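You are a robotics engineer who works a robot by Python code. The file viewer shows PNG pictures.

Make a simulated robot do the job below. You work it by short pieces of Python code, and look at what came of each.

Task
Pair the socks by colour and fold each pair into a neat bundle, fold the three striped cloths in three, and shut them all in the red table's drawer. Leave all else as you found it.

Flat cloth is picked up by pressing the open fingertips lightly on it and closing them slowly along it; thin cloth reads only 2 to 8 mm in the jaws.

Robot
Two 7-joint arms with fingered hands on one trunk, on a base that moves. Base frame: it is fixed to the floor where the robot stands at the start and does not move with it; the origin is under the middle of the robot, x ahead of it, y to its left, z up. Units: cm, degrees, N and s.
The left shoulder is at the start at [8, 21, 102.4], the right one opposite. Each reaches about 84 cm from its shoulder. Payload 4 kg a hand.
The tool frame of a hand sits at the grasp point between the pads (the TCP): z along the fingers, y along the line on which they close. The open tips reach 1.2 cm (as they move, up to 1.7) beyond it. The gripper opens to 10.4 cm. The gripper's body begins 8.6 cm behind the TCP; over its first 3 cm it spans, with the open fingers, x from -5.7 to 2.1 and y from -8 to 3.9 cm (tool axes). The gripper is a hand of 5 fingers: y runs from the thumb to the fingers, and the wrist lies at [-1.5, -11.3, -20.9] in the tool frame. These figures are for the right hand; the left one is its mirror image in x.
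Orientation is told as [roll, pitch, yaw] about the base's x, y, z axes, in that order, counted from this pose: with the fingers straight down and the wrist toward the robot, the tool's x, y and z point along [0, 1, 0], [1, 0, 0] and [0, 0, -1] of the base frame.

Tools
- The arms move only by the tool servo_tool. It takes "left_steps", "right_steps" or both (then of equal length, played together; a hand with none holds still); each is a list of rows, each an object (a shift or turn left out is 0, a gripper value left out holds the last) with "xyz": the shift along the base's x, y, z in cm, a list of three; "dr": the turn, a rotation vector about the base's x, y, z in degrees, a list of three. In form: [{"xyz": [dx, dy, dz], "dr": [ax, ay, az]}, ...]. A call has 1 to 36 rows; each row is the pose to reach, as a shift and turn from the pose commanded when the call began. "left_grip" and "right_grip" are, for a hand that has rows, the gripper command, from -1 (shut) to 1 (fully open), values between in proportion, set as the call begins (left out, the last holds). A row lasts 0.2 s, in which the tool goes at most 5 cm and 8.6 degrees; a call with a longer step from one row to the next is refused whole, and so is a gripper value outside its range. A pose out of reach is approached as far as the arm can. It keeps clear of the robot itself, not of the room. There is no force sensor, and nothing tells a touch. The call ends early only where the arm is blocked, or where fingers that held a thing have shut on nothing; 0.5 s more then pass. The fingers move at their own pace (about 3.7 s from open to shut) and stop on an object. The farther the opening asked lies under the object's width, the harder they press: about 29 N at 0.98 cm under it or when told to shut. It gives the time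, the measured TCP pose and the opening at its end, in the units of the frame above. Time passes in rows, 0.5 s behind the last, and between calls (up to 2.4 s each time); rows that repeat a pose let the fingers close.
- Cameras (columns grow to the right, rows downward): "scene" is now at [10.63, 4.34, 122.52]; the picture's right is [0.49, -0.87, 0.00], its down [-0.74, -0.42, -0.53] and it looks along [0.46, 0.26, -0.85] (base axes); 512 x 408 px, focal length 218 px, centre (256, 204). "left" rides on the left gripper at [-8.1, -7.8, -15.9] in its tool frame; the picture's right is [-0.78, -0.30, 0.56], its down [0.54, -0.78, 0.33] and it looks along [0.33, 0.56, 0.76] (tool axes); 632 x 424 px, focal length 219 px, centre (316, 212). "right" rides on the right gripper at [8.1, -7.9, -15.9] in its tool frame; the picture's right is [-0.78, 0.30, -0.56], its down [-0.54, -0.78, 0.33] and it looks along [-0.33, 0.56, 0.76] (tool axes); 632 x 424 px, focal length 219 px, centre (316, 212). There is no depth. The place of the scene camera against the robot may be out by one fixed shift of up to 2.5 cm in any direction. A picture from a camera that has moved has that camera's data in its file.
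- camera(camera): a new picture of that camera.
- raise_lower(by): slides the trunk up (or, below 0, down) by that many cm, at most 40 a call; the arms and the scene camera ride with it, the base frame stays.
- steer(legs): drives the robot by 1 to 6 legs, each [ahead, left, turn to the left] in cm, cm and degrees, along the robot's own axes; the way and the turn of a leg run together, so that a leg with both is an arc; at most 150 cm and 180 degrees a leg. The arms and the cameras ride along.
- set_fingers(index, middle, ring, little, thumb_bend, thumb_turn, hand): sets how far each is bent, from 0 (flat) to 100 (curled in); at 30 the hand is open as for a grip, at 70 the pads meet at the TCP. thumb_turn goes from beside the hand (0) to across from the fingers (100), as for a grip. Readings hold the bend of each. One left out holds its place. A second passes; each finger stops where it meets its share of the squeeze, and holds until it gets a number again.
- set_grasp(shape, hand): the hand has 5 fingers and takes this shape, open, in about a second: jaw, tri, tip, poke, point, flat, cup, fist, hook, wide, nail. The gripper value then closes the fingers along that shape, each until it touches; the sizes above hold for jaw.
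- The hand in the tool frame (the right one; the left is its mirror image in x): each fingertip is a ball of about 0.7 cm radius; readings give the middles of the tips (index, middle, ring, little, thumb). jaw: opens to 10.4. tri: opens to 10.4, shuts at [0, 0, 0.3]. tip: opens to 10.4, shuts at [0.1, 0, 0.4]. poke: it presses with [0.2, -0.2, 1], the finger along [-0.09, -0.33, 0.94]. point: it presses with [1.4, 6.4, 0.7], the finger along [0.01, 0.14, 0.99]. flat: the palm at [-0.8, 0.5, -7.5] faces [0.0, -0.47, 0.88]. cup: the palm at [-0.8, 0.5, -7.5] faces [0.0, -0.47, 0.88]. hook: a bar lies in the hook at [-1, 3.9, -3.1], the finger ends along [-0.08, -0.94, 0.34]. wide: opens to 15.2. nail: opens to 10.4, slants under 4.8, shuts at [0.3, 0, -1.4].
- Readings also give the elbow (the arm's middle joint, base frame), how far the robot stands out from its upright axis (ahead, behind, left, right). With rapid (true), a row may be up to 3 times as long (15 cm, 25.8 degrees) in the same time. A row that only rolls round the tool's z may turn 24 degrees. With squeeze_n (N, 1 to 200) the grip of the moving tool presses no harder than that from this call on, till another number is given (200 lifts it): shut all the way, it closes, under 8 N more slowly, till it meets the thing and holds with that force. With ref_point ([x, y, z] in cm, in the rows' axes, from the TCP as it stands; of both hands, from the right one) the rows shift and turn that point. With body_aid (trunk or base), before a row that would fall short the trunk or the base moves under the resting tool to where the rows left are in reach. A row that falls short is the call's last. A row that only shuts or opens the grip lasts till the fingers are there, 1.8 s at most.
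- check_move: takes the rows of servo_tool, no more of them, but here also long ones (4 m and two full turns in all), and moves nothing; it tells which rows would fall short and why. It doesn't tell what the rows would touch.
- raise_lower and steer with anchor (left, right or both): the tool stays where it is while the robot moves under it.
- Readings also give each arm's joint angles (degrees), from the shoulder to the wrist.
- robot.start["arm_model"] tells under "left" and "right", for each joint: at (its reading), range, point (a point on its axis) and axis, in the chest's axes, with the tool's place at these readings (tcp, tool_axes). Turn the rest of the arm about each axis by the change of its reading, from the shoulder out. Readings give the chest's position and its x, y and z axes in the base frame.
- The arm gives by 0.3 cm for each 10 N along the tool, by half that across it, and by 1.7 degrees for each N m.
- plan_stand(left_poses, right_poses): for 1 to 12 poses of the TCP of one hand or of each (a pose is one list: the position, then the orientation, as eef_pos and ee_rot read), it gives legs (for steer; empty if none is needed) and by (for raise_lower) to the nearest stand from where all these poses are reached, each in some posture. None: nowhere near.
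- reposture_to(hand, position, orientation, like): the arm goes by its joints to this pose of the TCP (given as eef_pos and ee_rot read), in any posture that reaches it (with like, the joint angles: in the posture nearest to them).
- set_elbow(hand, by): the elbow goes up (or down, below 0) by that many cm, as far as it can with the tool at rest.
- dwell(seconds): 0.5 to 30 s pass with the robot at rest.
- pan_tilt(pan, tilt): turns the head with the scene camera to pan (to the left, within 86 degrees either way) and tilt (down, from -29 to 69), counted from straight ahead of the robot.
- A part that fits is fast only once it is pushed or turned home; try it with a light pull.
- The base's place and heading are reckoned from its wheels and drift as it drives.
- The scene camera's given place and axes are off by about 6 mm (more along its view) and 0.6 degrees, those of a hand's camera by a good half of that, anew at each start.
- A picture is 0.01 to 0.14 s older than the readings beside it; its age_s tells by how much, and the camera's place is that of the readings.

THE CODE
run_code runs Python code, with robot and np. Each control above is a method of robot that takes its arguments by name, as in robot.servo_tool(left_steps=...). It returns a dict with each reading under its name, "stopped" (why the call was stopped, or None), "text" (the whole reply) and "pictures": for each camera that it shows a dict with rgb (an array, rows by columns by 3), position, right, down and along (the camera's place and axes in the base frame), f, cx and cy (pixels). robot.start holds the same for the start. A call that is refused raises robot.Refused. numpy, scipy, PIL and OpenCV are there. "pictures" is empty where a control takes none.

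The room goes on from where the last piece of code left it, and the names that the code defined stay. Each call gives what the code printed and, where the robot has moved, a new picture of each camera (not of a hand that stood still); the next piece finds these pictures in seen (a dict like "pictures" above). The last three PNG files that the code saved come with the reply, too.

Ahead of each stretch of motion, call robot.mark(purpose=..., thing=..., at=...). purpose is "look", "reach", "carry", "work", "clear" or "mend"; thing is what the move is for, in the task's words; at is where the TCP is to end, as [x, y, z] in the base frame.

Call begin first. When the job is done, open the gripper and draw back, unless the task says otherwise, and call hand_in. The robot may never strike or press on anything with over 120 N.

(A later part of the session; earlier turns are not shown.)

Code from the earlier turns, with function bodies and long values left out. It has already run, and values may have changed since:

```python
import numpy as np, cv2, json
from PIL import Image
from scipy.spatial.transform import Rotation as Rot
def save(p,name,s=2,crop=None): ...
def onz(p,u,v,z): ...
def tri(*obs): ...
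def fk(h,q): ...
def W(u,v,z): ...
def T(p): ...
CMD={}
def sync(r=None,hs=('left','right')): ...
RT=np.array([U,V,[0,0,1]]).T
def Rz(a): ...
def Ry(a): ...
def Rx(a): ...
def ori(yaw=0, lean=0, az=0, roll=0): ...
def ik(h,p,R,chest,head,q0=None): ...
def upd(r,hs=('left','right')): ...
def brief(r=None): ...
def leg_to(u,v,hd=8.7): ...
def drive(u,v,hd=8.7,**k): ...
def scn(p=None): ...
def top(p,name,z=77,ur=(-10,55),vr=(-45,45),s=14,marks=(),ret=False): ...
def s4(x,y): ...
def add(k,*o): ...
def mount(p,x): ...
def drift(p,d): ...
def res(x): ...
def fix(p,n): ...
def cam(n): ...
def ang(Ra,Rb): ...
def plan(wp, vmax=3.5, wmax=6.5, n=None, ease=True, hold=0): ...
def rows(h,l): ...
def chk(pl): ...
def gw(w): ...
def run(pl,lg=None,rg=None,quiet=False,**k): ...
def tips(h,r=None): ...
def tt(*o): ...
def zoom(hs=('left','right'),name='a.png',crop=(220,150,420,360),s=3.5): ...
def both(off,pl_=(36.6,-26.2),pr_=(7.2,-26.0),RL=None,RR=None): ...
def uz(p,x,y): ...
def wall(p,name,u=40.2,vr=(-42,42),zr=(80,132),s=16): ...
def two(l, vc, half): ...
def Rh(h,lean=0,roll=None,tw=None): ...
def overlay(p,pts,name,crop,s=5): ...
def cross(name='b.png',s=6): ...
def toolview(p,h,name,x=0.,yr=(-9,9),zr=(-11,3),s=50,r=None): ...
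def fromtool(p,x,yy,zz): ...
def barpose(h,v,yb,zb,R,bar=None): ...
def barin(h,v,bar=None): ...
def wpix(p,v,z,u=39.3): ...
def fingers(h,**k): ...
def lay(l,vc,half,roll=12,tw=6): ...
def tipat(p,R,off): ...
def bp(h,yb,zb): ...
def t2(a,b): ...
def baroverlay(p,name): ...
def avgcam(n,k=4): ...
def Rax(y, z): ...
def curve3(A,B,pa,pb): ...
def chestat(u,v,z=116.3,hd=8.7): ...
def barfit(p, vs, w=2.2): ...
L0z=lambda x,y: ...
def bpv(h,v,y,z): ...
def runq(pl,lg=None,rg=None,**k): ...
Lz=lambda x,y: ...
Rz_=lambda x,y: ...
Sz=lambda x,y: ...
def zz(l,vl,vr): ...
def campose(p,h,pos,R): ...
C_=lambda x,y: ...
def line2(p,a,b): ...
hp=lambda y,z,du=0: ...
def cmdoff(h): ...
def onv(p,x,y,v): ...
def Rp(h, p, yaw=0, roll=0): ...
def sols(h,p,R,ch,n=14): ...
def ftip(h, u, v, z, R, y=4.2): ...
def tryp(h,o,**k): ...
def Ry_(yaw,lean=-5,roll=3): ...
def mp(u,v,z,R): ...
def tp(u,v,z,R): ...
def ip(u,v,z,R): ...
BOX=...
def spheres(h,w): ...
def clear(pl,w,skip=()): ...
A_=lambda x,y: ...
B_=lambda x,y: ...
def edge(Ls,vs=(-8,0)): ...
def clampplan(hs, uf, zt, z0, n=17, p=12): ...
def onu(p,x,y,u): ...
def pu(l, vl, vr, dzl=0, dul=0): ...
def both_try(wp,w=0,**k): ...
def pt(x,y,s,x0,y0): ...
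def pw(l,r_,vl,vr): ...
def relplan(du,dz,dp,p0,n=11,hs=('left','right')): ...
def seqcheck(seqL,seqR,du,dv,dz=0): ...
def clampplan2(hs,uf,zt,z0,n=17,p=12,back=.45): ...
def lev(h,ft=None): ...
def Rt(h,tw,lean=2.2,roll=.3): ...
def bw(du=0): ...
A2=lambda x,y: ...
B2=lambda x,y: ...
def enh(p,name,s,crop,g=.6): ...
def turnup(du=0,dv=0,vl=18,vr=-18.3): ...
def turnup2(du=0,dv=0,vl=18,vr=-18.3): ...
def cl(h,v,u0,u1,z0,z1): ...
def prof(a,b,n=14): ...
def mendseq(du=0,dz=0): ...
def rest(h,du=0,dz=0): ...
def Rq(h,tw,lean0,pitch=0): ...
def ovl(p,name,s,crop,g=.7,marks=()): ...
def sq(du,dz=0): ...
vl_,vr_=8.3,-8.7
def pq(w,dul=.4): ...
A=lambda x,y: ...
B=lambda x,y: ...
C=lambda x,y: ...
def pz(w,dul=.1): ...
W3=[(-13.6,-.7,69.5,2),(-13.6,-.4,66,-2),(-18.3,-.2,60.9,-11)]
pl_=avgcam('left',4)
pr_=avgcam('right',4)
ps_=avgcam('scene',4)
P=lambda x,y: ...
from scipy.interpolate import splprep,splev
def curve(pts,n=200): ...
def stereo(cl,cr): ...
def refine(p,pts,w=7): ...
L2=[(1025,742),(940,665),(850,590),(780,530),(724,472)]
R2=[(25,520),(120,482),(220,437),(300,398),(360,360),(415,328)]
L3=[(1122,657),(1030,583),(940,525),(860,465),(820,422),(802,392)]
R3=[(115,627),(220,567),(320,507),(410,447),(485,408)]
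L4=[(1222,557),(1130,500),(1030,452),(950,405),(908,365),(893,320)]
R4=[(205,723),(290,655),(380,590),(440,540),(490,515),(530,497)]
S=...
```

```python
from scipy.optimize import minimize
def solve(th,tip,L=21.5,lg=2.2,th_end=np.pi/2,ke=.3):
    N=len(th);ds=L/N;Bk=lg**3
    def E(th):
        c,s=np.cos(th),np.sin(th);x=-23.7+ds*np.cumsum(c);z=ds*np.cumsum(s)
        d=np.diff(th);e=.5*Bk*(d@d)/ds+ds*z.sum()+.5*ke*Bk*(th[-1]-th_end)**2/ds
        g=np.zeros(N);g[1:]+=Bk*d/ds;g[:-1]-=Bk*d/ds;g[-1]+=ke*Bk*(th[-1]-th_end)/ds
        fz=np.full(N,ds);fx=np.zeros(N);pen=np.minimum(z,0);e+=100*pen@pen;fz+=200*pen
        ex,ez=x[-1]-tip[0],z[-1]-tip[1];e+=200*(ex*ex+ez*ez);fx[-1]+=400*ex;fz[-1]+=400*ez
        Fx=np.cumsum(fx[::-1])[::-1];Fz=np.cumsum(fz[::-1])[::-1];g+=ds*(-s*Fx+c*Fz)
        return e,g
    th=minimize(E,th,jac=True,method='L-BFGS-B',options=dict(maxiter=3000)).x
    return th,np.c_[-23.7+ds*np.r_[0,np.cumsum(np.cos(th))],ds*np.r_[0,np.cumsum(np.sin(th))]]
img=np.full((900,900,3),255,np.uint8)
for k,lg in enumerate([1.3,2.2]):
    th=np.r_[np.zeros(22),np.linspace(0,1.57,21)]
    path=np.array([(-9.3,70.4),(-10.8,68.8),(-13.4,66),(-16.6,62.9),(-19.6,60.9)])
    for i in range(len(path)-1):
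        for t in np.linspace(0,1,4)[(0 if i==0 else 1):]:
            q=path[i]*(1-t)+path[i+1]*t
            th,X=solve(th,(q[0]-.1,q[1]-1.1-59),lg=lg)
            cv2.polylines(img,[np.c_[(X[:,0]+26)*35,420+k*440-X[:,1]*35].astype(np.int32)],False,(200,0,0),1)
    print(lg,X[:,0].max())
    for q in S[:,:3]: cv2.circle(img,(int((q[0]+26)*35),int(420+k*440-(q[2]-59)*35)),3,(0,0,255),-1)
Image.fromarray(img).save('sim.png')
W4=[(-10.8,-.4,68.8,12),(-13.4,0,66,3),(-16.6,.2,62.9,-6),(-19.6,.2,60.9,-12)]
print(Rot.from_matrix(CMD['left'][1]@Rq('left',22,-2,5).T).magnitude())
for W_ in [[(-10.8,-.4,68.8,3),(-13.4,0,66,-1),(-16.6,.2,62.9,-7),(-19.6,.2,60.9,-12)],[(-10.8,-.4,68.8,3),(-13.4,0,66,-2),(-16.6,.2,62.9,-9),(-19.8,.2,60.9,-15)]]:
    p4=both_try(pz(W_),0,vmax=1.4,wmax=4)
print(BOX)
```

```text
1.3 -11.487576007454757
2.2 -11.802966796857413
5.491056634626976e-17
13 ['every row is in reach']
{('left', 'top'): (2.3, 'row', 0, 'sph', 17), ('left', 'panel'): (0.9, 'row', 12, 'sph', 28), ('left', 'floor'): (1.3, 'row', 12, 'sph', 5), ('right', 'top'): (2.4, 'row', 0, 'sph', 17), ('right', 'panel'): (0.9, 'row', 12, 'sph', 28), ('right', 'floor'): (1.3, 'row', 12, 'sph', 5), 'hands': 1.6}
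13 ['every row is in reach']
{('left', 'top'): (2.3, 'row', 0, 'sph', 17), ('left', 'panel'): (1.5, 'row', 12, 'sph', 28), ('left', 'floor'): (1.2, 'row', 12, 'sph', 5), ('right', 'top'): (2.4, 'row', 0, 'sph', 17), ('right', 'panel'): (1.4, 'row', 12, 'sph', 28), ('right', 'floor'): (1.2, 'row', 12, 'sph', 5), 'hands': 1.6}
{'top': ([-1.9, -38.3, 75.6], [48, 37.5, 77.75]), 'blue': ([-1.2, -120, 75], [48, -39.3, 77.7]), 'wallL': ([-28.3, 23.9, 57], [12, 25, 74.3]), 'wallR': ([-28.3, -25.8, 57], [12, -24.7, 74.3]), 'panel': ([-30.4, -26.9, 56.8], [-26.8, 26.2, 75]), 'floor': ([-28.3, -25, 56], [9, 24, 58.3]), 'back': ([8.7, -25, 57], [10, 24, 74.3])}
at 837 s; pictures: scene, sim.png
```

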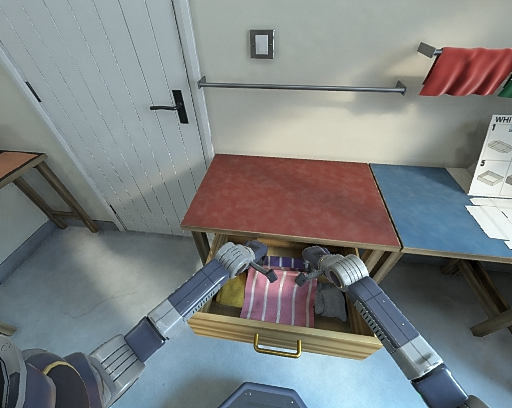

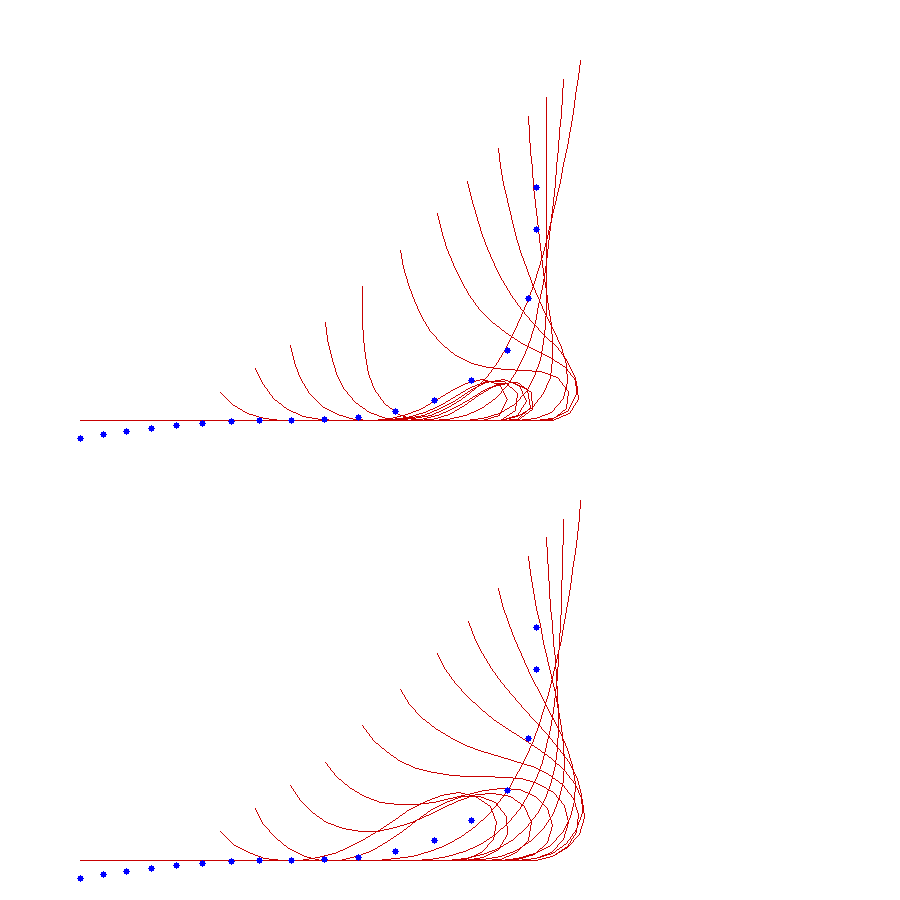

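```python
for ue,pe,pr in [(-19.4,-15,-19),(-19.4,-17,-22),(-19.6,-19,-24)]:
    W_=[(-10.8,-.4,68.8,3),(-13.4,0,66,-3),(-16.5,.2,62.9,(pe-3)/2),(ue,.2,60.9,pe)]
    wp=pz(W_);p4=both_try(wp,0,vmax=1.4,wmax=4)
    for h in wp:
        p,R=wp[h][-1];R2=Rq(h,22,-2,pr);y=RT.T@R2[:,1]
        wp[h]+=[(tuple(np.array(p)-1.4*y*[1,1,0]+[0,0,.2]),R2),(tuple(np.array(p)-1.4*y*[1,1,0]+[1,0,6]),R2)]
    print(np.round(wp['left'][-2][0],1),np.round(RT.T@R2[:,1],2),np.round(RT.T@R2[:,2],2));both_try(wp,3.4,vmax=1.4,wmax=4)
print(spheres('left',3.4)[28],spheres('left',0)[28])
```

```text
13 ['every row is in reach']
{('left', 'top'): (2.3, 'row', 0, 'sph', 17), ('left', 'panel'): (1.7, 'row', 12, 'sph', 28), ('left', 'floor'): (1.2, 'row', 12, 'sph', 5), ('right', 'top'): (2.3, 'row', 0, 'sph', 17), ('right', 'panel'): (1.6, 'row', 12, 'sph', 28), ('right', 'floor'): (1.2, 'row', 12, 'sph', 5), 'hands': 1.6}
[-20.5   9.   61.1] [ 0.86  0.37 -0.33] [-0.36 -0.01 -0.93]
18 ['every row is in reach']
{('left', 'top'): (1.6, 'row', 0, 'sph', 17), ('left', 'floor'): (0.8, 'row', 11, 'sph', 5), ('left', 'panel'): (1.8, 'row', 11, 'sph', 28), ('right', 'top'): (1.7, 'row', 0, 'sph', 17), ('right', 'floor'): (0.8, 'row', 11, 'sph', 5), ('right', 'panel'): (1.7, 'row', 10, 'sph', 28), 'hands': 1.5}
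13 ['every row is in reach']
{('left', 'top'): (2.3, 'row', 0, 'sph', 17), ('left', 'floor'): (1.2, 'row', 12, 'sph', 5), ('left', 'panel'): (2.1, 'row', 12, 'sph', 28), ('right', 'top'): (2.3, 'row', 0, 'sph', 17), ('right', 'floor'): (1.2, 'row', 12, 'sph', 5), ('right', 'panel'): (2.1, 'row', 12, 'sph', 28), 'hands': 1.6}
[-20.5   9.   61.1] [ 0.85  0.37 -0.38] [-0.41 -0.01 -0.91]
18 ['every row is in reach']
{('left', 'top'): (1.6, 'row', 0, 'sph', 17), ('left', 'floor'): (0.7, 'row', 11, 'sph', 5), ('left', 'panel'): (2.2, 'row', 10, 'sph', 28), ('right', 'top'): (1.7, 'row', 0, 'sph', 17), ('right', 'floor'): (0.7, 'row', 11, 'sph', 5), ('right', 'panel'): (2.1, 'row', 10, 'sph', 28), 'hands': 1.5}
13 ['every row is in reach']
{('left', 'top'): (2.3, 'row', 0, 'sph', 17), ('left', 'floor'): (1.2, 'row', 12, 'sph', 5), ('left', 'panel'): (2.5, 'row', 12, 'sph', 28), ('right', 'top'): (2.4, 'row', 0, 'sph', 17), ('right', 'floor'): (1.2, 'row', 12, 'sph', 5), ('right', 'panel'): (2.5, 'row', 12, 'sph', 28), 'hands': 1.6}
[-20.7   9.   61.1] [ 0.83  0.37 -0.41] [-0.44 -0.01 -0.9 ]
18 ['every row is in reach']
{('left', 'top'): (1.6, 'row', 0, 'sph', 17), ('left', 'floor'): (0.6, 'row', 11, 'sph', 5), ('left', 'panel'): (2.5, 'row', 10, 'sph', 28), ('right', 'top'): (1.7, 'row', 0, 'sph', 17), ('right', 'floor'): (0.6, 'row', 11, 'sph', 5), ('right', 'panel'): (2.5, 'row', 10, 'sph', 28), 'hands': 1.5}
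[ -8.1  -7.9 -15.9   3. ] [ -8.1  -7.9 -15.9   3. ]
at 837 s; pictures: scene
```

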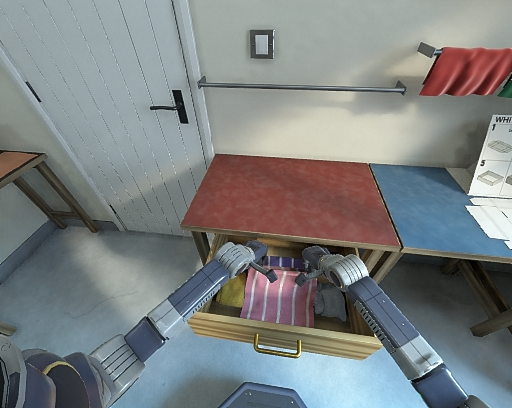

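```python
W_=[(-10.8,-.4,68.8,3),(-13.4,0,66,-2),(-16.5,.2,62.9,-9),(-19.5,.2,61.0,-15)]
p4=both_try(pz(W_),0,vmax=1.2,wmax=4)
robot.mark(purpose='work',thing='pink striped cloth',at=list(W(-19.5,0,61)))
r=run(p4)
pl_=avgcam('left',4); pr_=avgcam('right',4)
save(pl_,'l.png',2); save(pr_,'r.png',2);top(pl_,'tl.png',59.8,(-30,8),(-26,26),20)
```

```text
14 ['every row is in reach']
{('left', 'top'): (2.2, 'row', 0, 'sph', 17), ('left', 'panel'): (1.7, 'row', 13, 'sph', 28), ('left', 'floor'): (1.3, 'row', 13, 'sph', 5), ('right', 'top'): (2.3, 'row', 0, 'sph', 17), ('right', 'panel'): (1.7, 'row', 13, 'sph', 28), ('right', 'floor'): (1.3, 'row', 13, 'sph', 5), 'hands': 1.6}
t 839.7 stopped None base [-60.18   0.22] 8.2 chest z 116.31
  left [-19.42   8.49  60.96] cmd [-19.4   8.5  61. ] rpy [ -6.4  15.8 -22.9] w 0.0 elb [-49.  29.  88.] q [ 53.  16. -84.  78.  20. -58.   7.]
  right [-19.47  -8.42  60.98] cmd [-19.5  -8.5  61. ] rpy [ 6.  16.  22.8] w 0.0 elb [-49. -29.  88.] q [ 51.  17. -84.  77.  20. -58.   8.]
at 845 s; pictures: scene, right, left, l.png, r.png, tl.png
```

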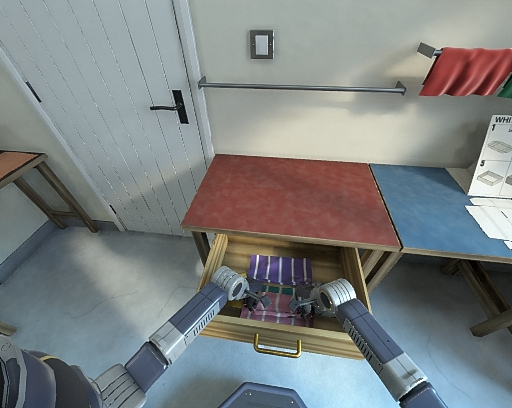

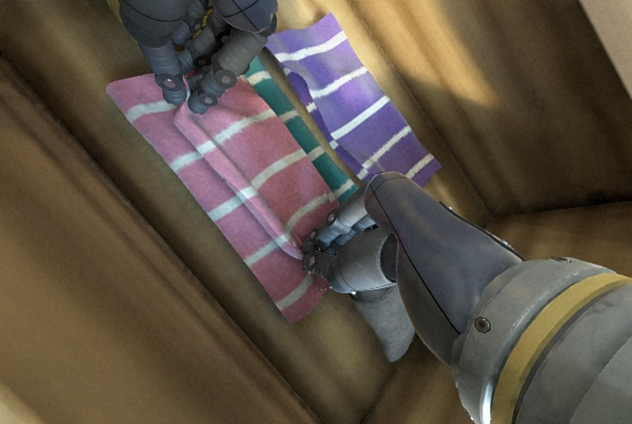

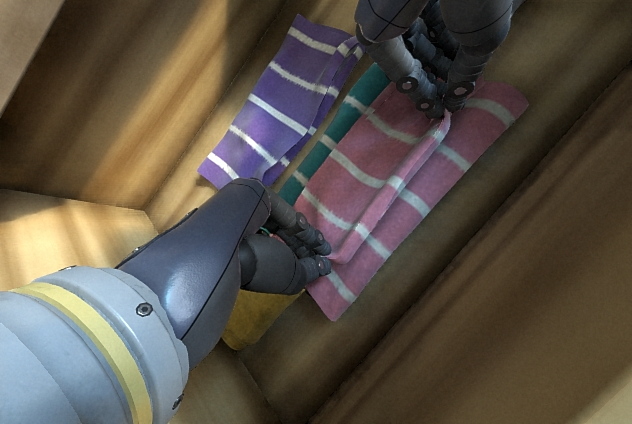

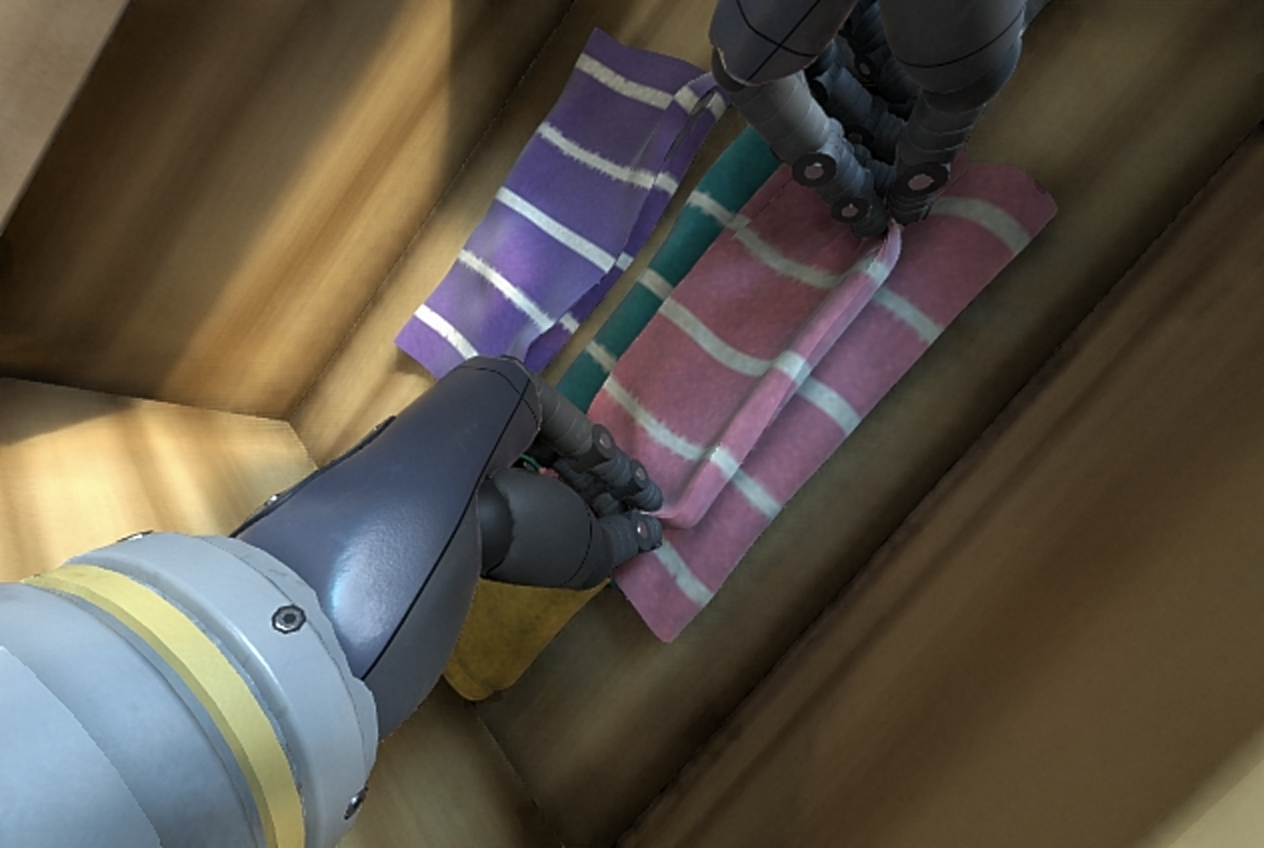

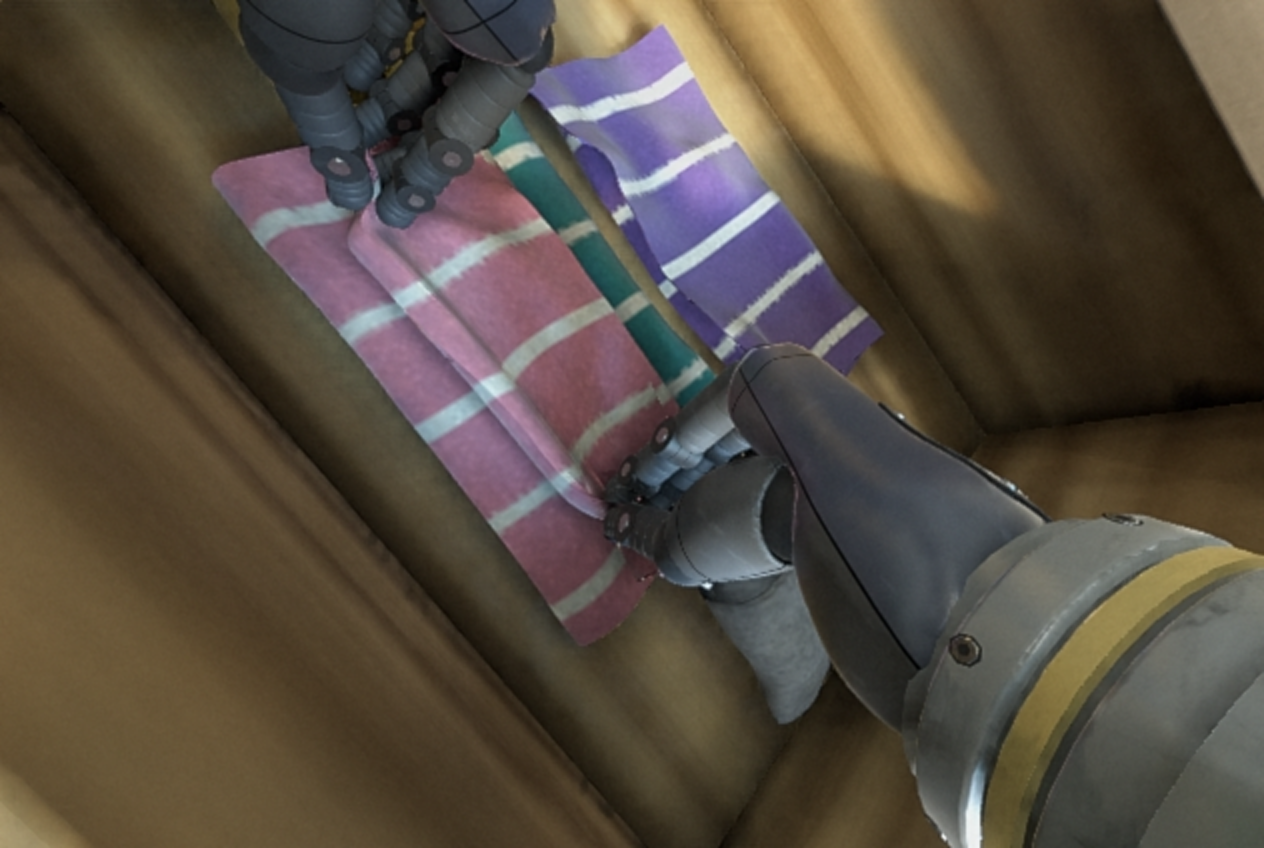

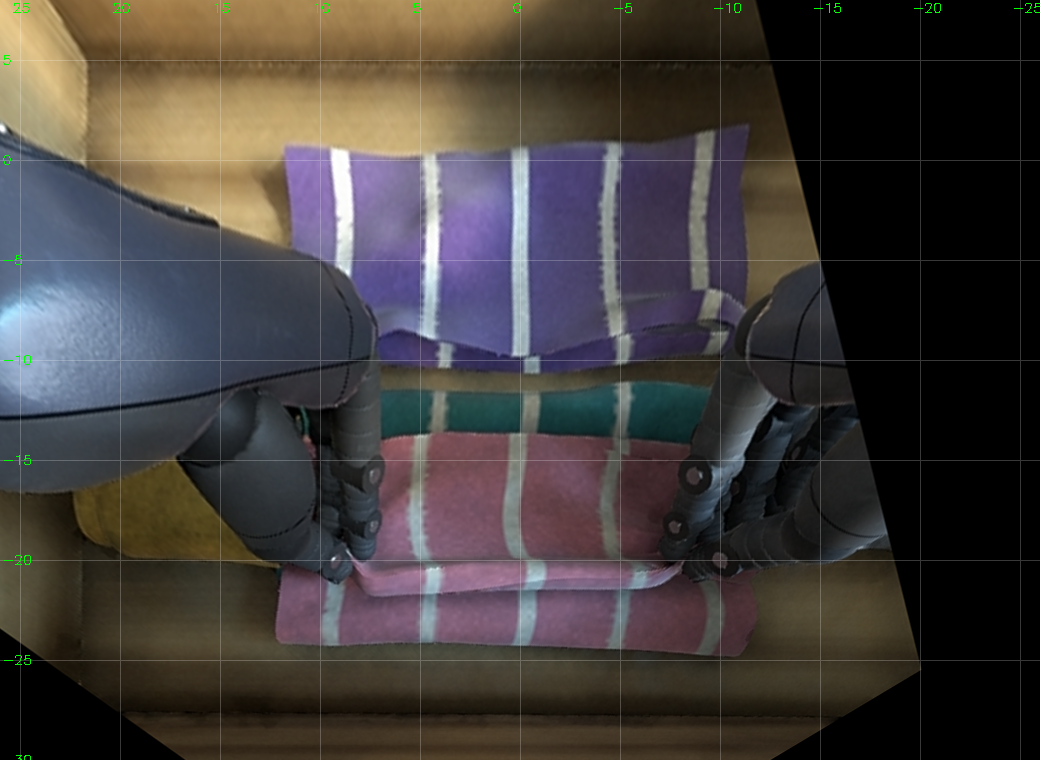

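```python
for n,a,b in [('B2',(608,385),(548,223)),('B3',(668,303),(607,305)),('B4',(733,228),(655,392)),('F4',(745,217),(667,393)),('free2',(775,510),(345,337)),('free3',(853,425),(422,437)),('free4',(935,335),(495,527)),('ridge3',(803,377),(483,393)),('ridge3b',(783,355),(508,378)),('teal3',(646,275),(645,298))]:
    x,e=tt((pl_,*P(*a)),(pr_,*P(*b)));print(n,x.round(1),e)
save(pl_,'l.png',5,(270,60,540,330)); save(pr_,'r.png',5,(100,50,370,330))
```

```text
B2 [-12.8   5.2  58. ] [0.16, 0.16]
B3 [-13.4  -0.2  59. ] [0.05, 0.05]
B4 [-13.6  -5.3  58.4] [0.15, 0.15]
F4 [-14.1  -5.6  59.5] [0.15, 0.15]
free2 [-23.9   4.7  58.7] [0.04, 0.04]
free3 [-24.1  -0.3  58.3] [0.04, 0.04]
free4 [-24.3  -5.4  58.2] [0.02, 0.02]
ridge3 [-21.3  -0.5  60.1] [0.07, 0.07]
ridge3b [-20.2  -0.7  60.8] [0.05, 0.05]
teal3 [-10.8  -0.9  58.3] [0.06, 0.06]
at 845 s; pictures: l.png, r.png
```

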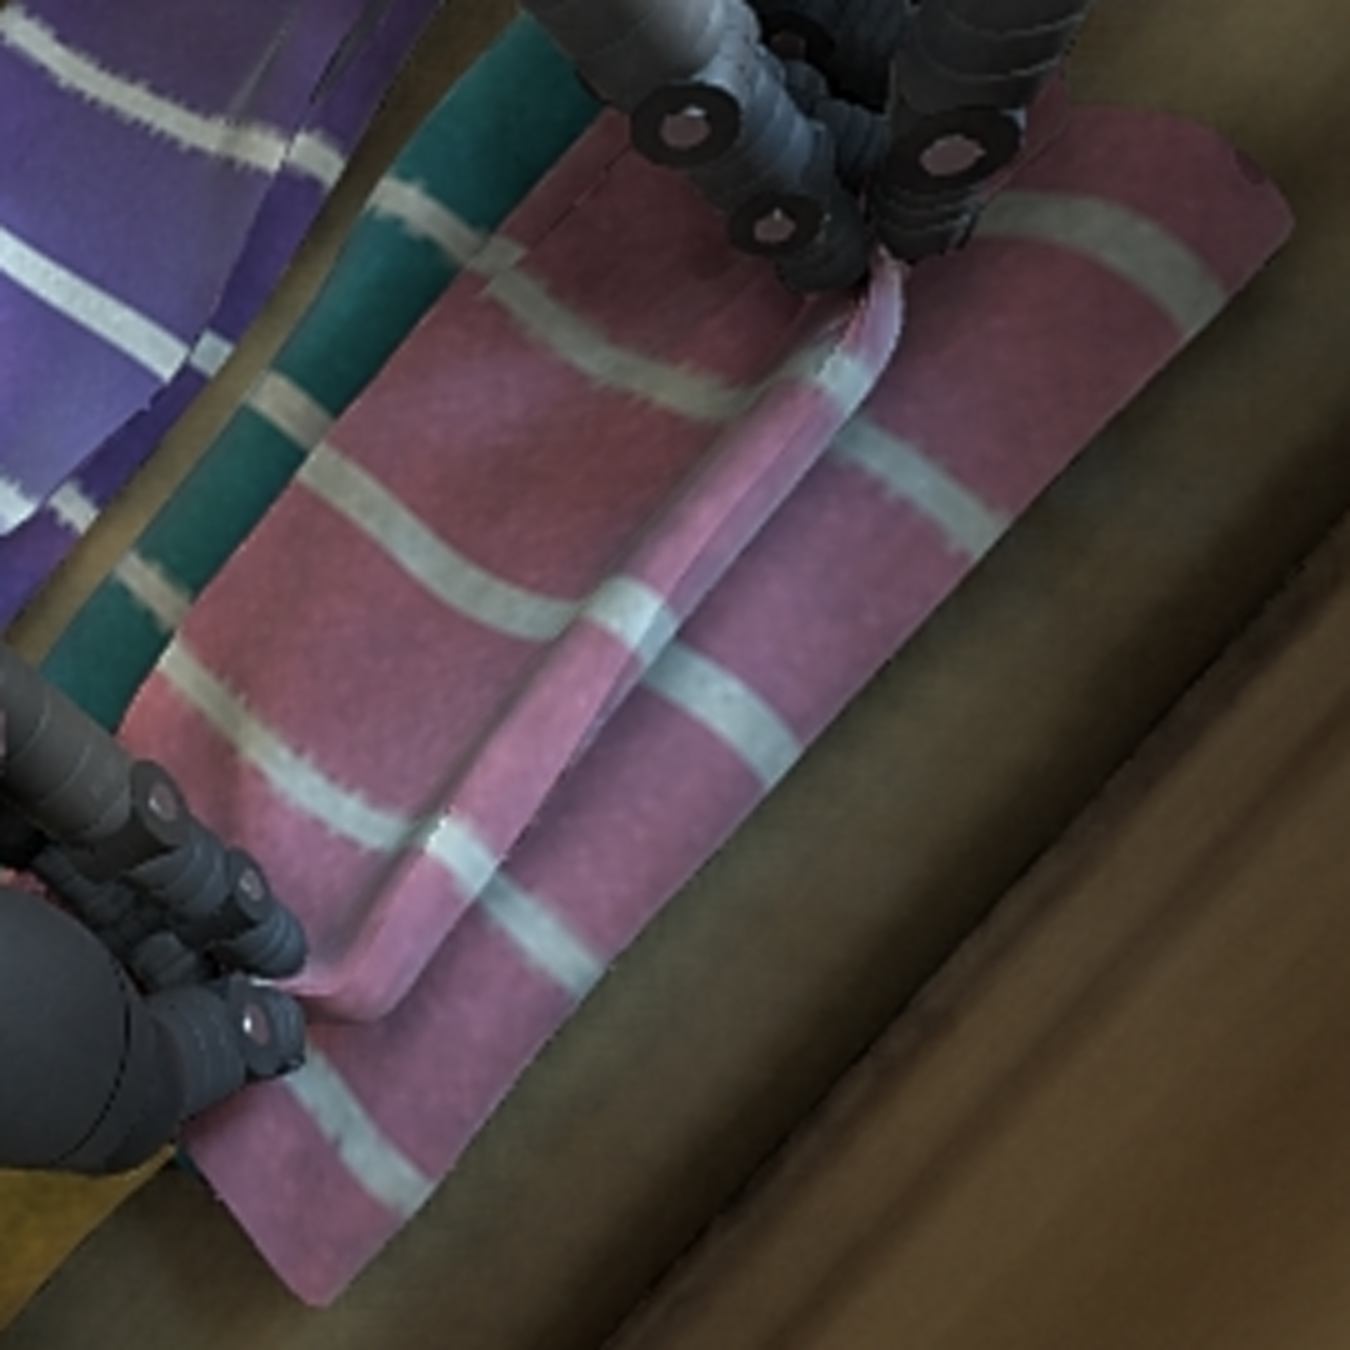

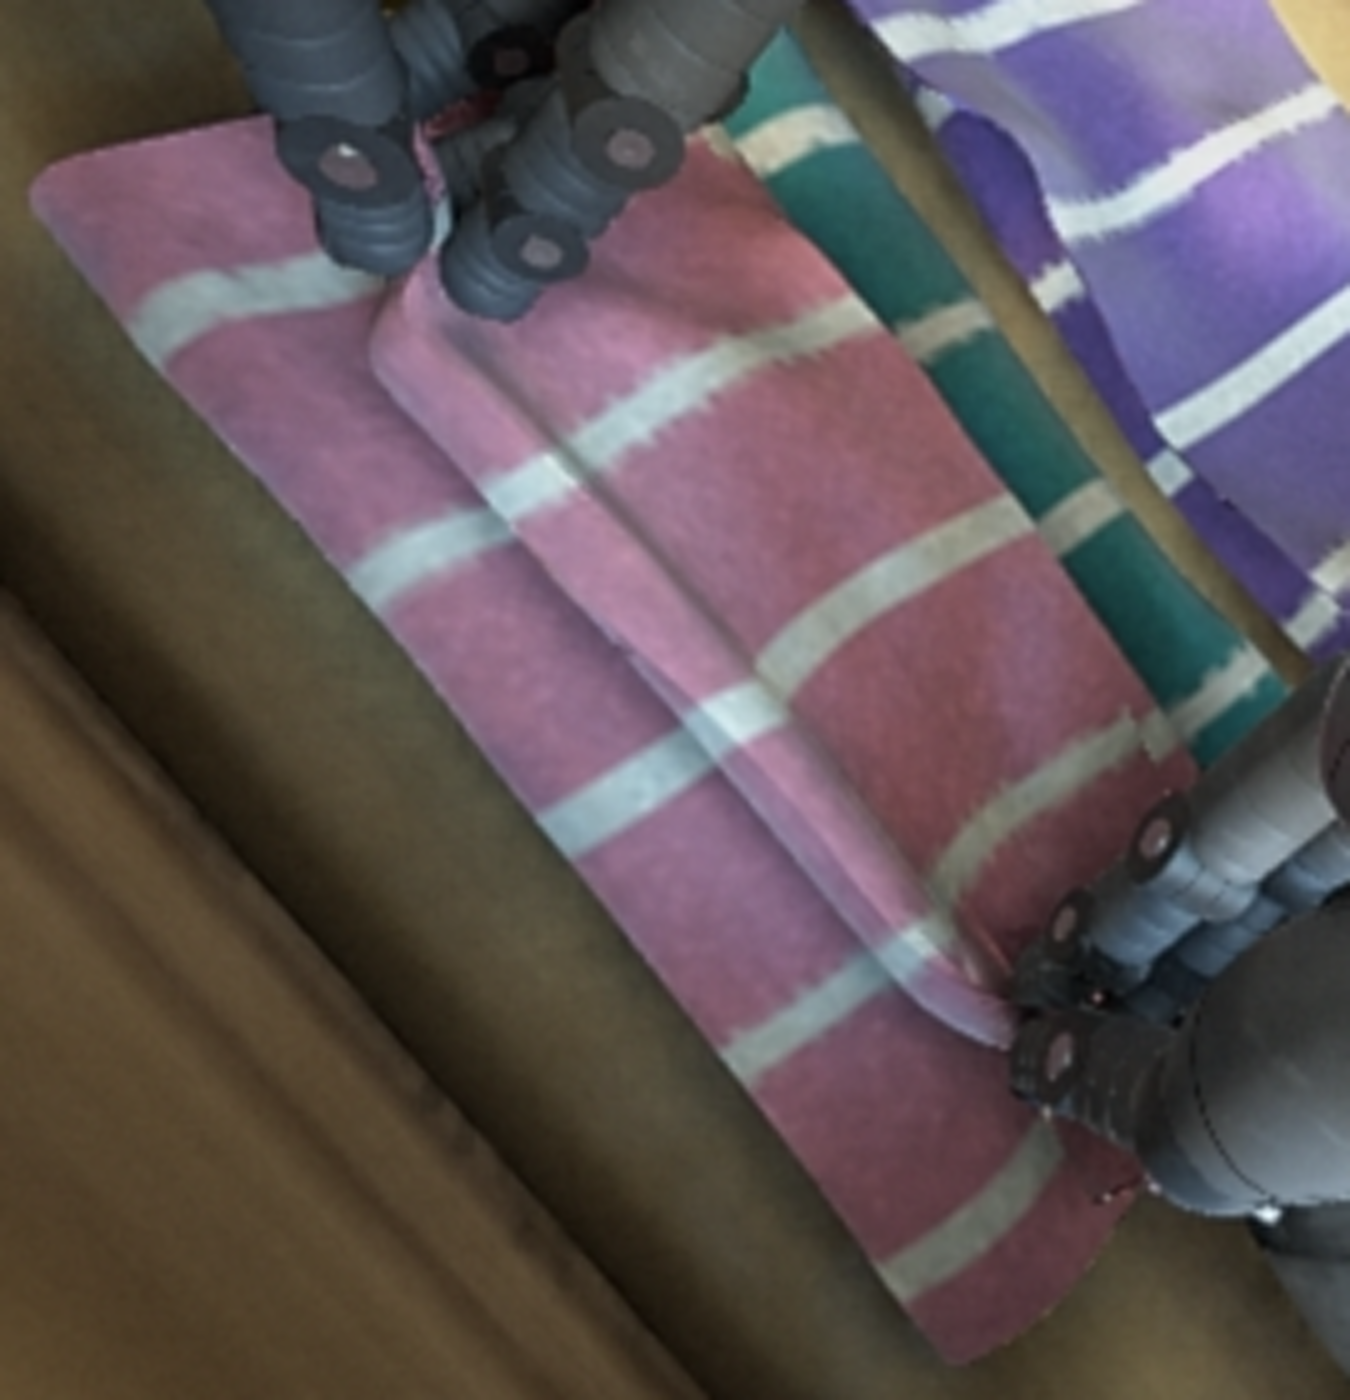

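```python
ps_=avgcam('scene',8)
enh(ps_,'s.png',12,(225,245,335,335))
top(ps_,'ts.png',59.6,(-30,8),(-26,26),20)
def curve(pts,n=200):
    pts=np.array([P(*p) for p in pts]);tck,_=splprep(pts.T,s=1,k=min(3,len(pts)-1));return np.array(splev(np.linspace(0,1,n),tck)).T
c5=lambda l,x0,y0:[((x/5+x0)*2,(y/5+y0)*2) for x,y in l]
for a,b in [([(318,463),(390,522),(450,585),(510,615),(565,622)],[(1015,512),(930,555),(850,600),(800,645),(778,678)]),
            ([(170,660),(240,730),(300,785),(360,822),(405,838)],[(860,317),(770,350),(700,380),(640,420),(590,455)]),
            ([(500,285),(560,335),(620,370),(680,393),(730,402)],[(1130,735),(1060,775),(1000,815),(960,855),(945,890)]),
            ([(650,672),(700,697),(745,730),(780,762)],[(700,752),(650,785),(600,815),(565,835)])]:
    S=stereo(refine(pl_,c5(a,270,60),5),refine(pr_,c5(b,100,50),5));s=np.r_[0,np.cumsum(np.linalg.norm(np.diff(S[:,:3],axis=0),axis=1))]
    print(np.c_[S,s].round(1)[::2])
print(T(pl_['position']))
```

```text
[[-13.3  -0.1  58.6   0.    0. ]
 [-14.3  -0.   58.8   0.    1. ]
 [-15.1   0.   58.8   0.    1.8]
 [-15.8   0.1  58.7   0.    2.6]
 [-16.5   0.2  58.5   0.    3.3]
 [-17.3   0.2  58.4   0.    4.1]
 [-18.    0.2  58.3   0.    4.8]
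 [-18.7   0.1  58.4   0.    5.5]
 [-19.4  -0.2  58.9   0.    6.4]]
[[-13.2   5.1  58.3   0.    0. ]
 [-14.2   5.1  58.6   0.    1. ]
 [-15.1   5.2  58.7   0.    1.9]
 [-15.9   5.2  58.7   0.    2.7]
 [-16.6   5.3  58.6   0.    3.5]
 [-17.4   5.3  58.6   0.    4.3]
 [-18.2   5.3  58.5   0.    5. ]
 [-18.9   5.1  58.7   0.    5.8]
 [-19.6   4.9  59.    0.    6.7]]
[[-14.3  -5.2  58.8   0.    0. ]
 [-14.8  -5.1  58.5   0.    0.7]
 [-15.5  -5.   58.4   0.    1.3]
 [-16.2  -4.9  58.4   0.    2. ]
 [-16.8  -4.9  58.5   0.    2.7]
 [-17.5  -4.8  58.6   0.    3.4]
 [-18.2  -4.9  58.7   0.    4. ]
 [-18.7  -5.   58.7   0.    4.6]
 [-19.3  -5.2  58.5   0.    5.2]]
[[-21.4  -0.4  58.8   0.    0. ]
 [-21.7  -0.5  59.    0.    0.4]
 [-22.1  -0.5  59.    0.    0.7]
 [-22.4  -0.5  59.1   0.    1.1]
 [-22.7  -0.5  59.1   0.    1.4]
 [-23.1  -0.4  59.    0.    1.7]
 [-23.4  -0.4  59.    0.    2.1]
 [-23.7  -0.4  58.8   0.    2.4]
 [-24.   -0.3  58.5   0.    2.8]]
[-24.75   3.63  79.44]
at 850 s; pictures: s.png, ts.png
```

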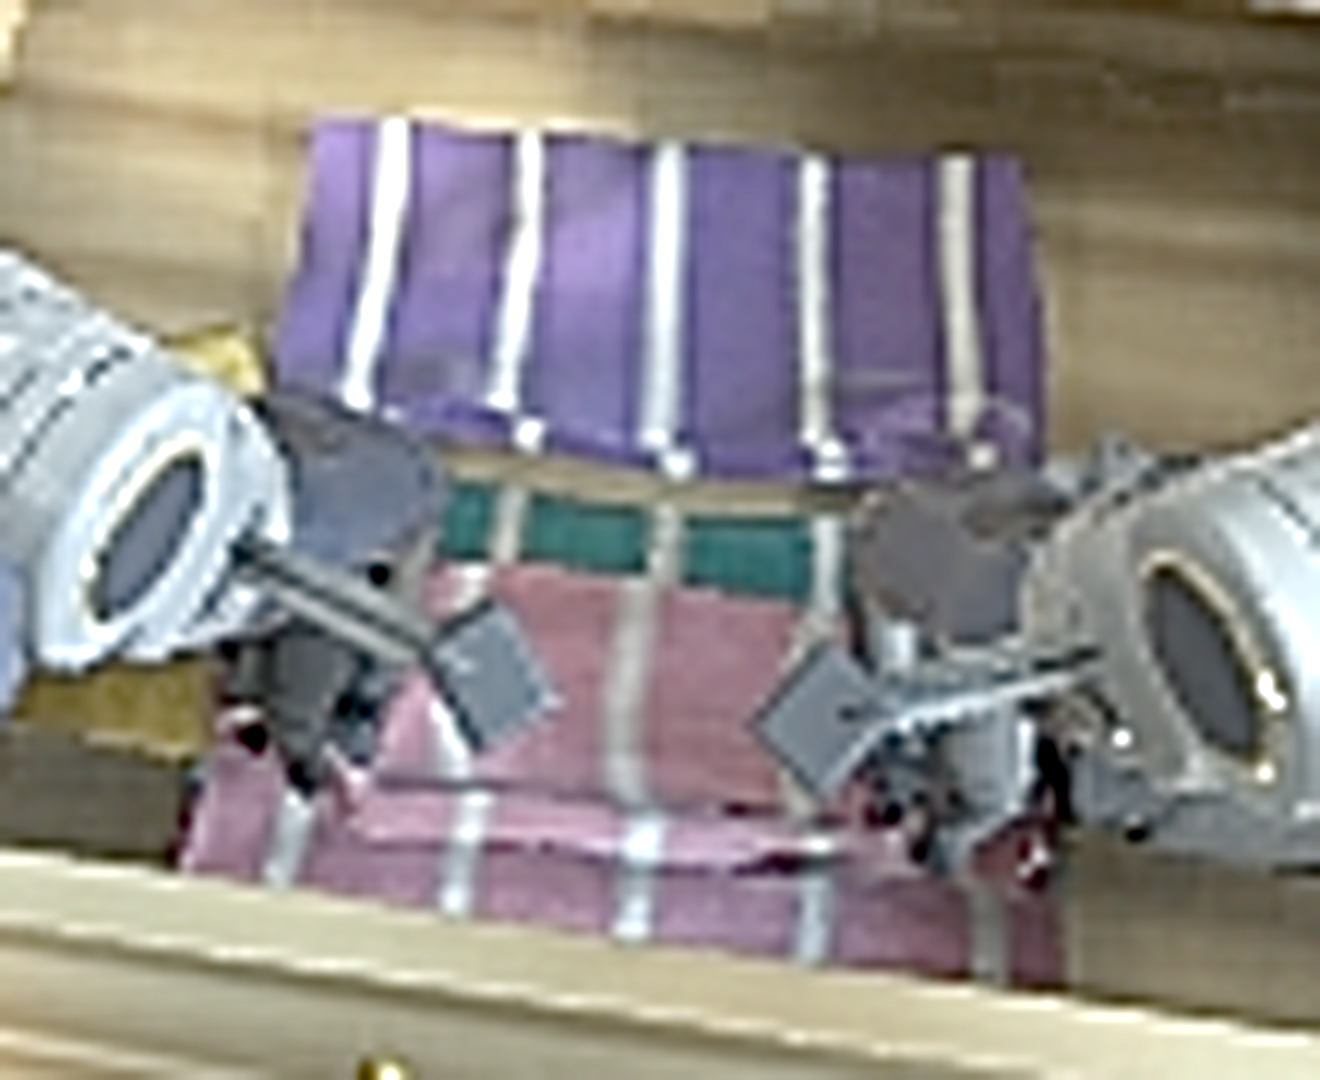

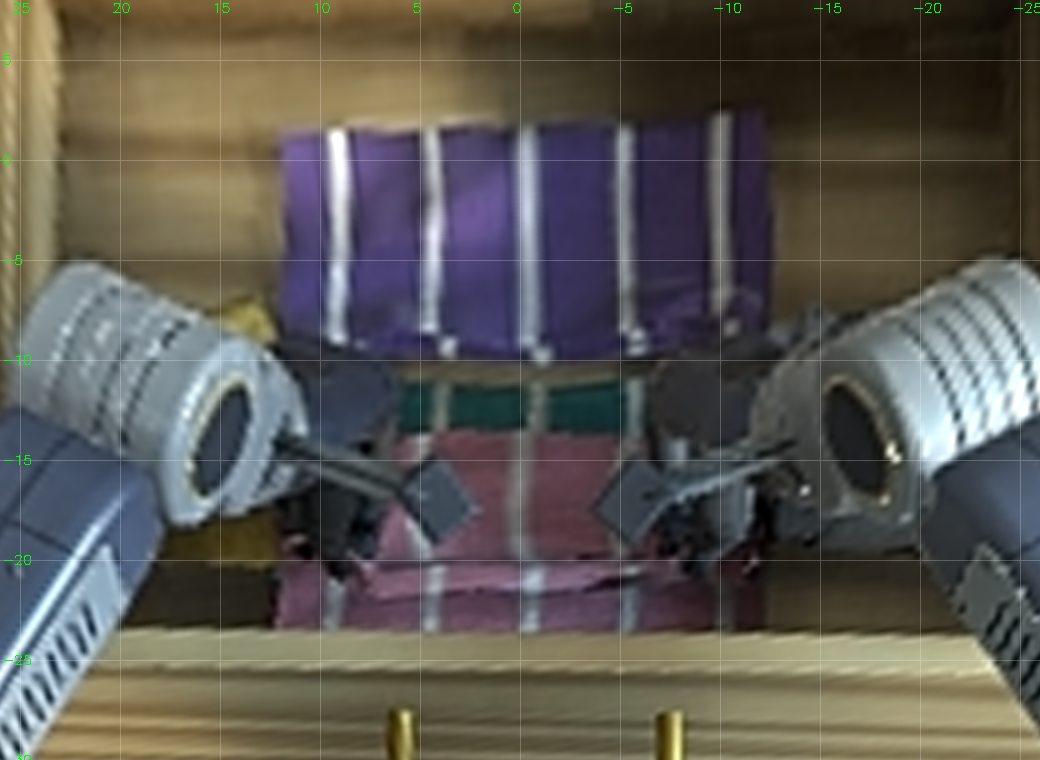

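```python
wp={}
for h in ['left','right']:
    R=CMD[h][1];y=RT.T@R[:,1];p=T(CMD[h][0])
    wp[h]=[(tuple(p-1.7*y+[0,0,-.1]),R)]
    print(wp[h][0][0])
p5=both_try(wp,3.8,n=7,ease=False)
robot.mark(purpose='clear',thing='pink striped cloth',at=list(W(-21,0,61.4)))
r=run(p5,lg=gw(3.8),rg=gw(3.8))
pl_=avgcam('left',4); pr_=avgcam('right',4)
save(pl_,'l.png',5,(270,60,540,330)); save(pr_,'r.png',5,(100,50,370,330));top(pl_,'tl.png',59.3,(-30,8),(-26,26),20)
print(tips('left'),tips('right'))
```

```text
(np.float64(-20.906221431385088), np.float64(9.136443268441246), np.float64(61.36501286615756))
(np.float64(-21.006221431385093), np.float64(-9.136443268441248), np.float64(61.36501286615756))
7 ['every row is in reach']
{('left', 'panel'): (1.6, 'row', 5, 'sph', 28), ('left', 'floor'): (0.9, 'row', 0, 'sph', 5), ('right', 'panel'): (1.6, 'row', 6, 'sph', 28), ('right', 'floor'): (0.9, 'row', 0, 'sph', 5), 'hands': 1.8}
t 852.0 stopped None base [-60.18   0.22] 8.2 chest z 116.24
  left [-20.84   9.13  61.39] cmd [-20.91   9.14  61.37] rpy [ -6.3  15.8 -22.9] w 3.93 elb [-51.  28.  87.] q [ 64.  13. -91.  81.  18. -60.   4.]
  right [-20.92  -9.13  61.4 ] cmd [-21.01  -9.14  61.37] rpy [ 5.9 16.  22.8] w 3.86 elb [-51. -28.  87.] q [ 63.  13. -91.  81.  17. -60.   4.]
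[[-18.82   7.61  60.28]
 [-18.22   9.17  60.16]
 [-17.59  10.72  60.4 ]
 [-16.55  11.9   61.37]
 [-23.34  10.1   61.88]] [[-18.99  -7.59  60.36]
 [-18.32  -9.16  60.25]
 [-17.62 -10.61  60.32]
 [-16.46 -11.94  61.35]
 [-23.33 -10.06  61.92]]
at 852 s; pictures: scene, right, left, l.png, r.png, tl.png
```

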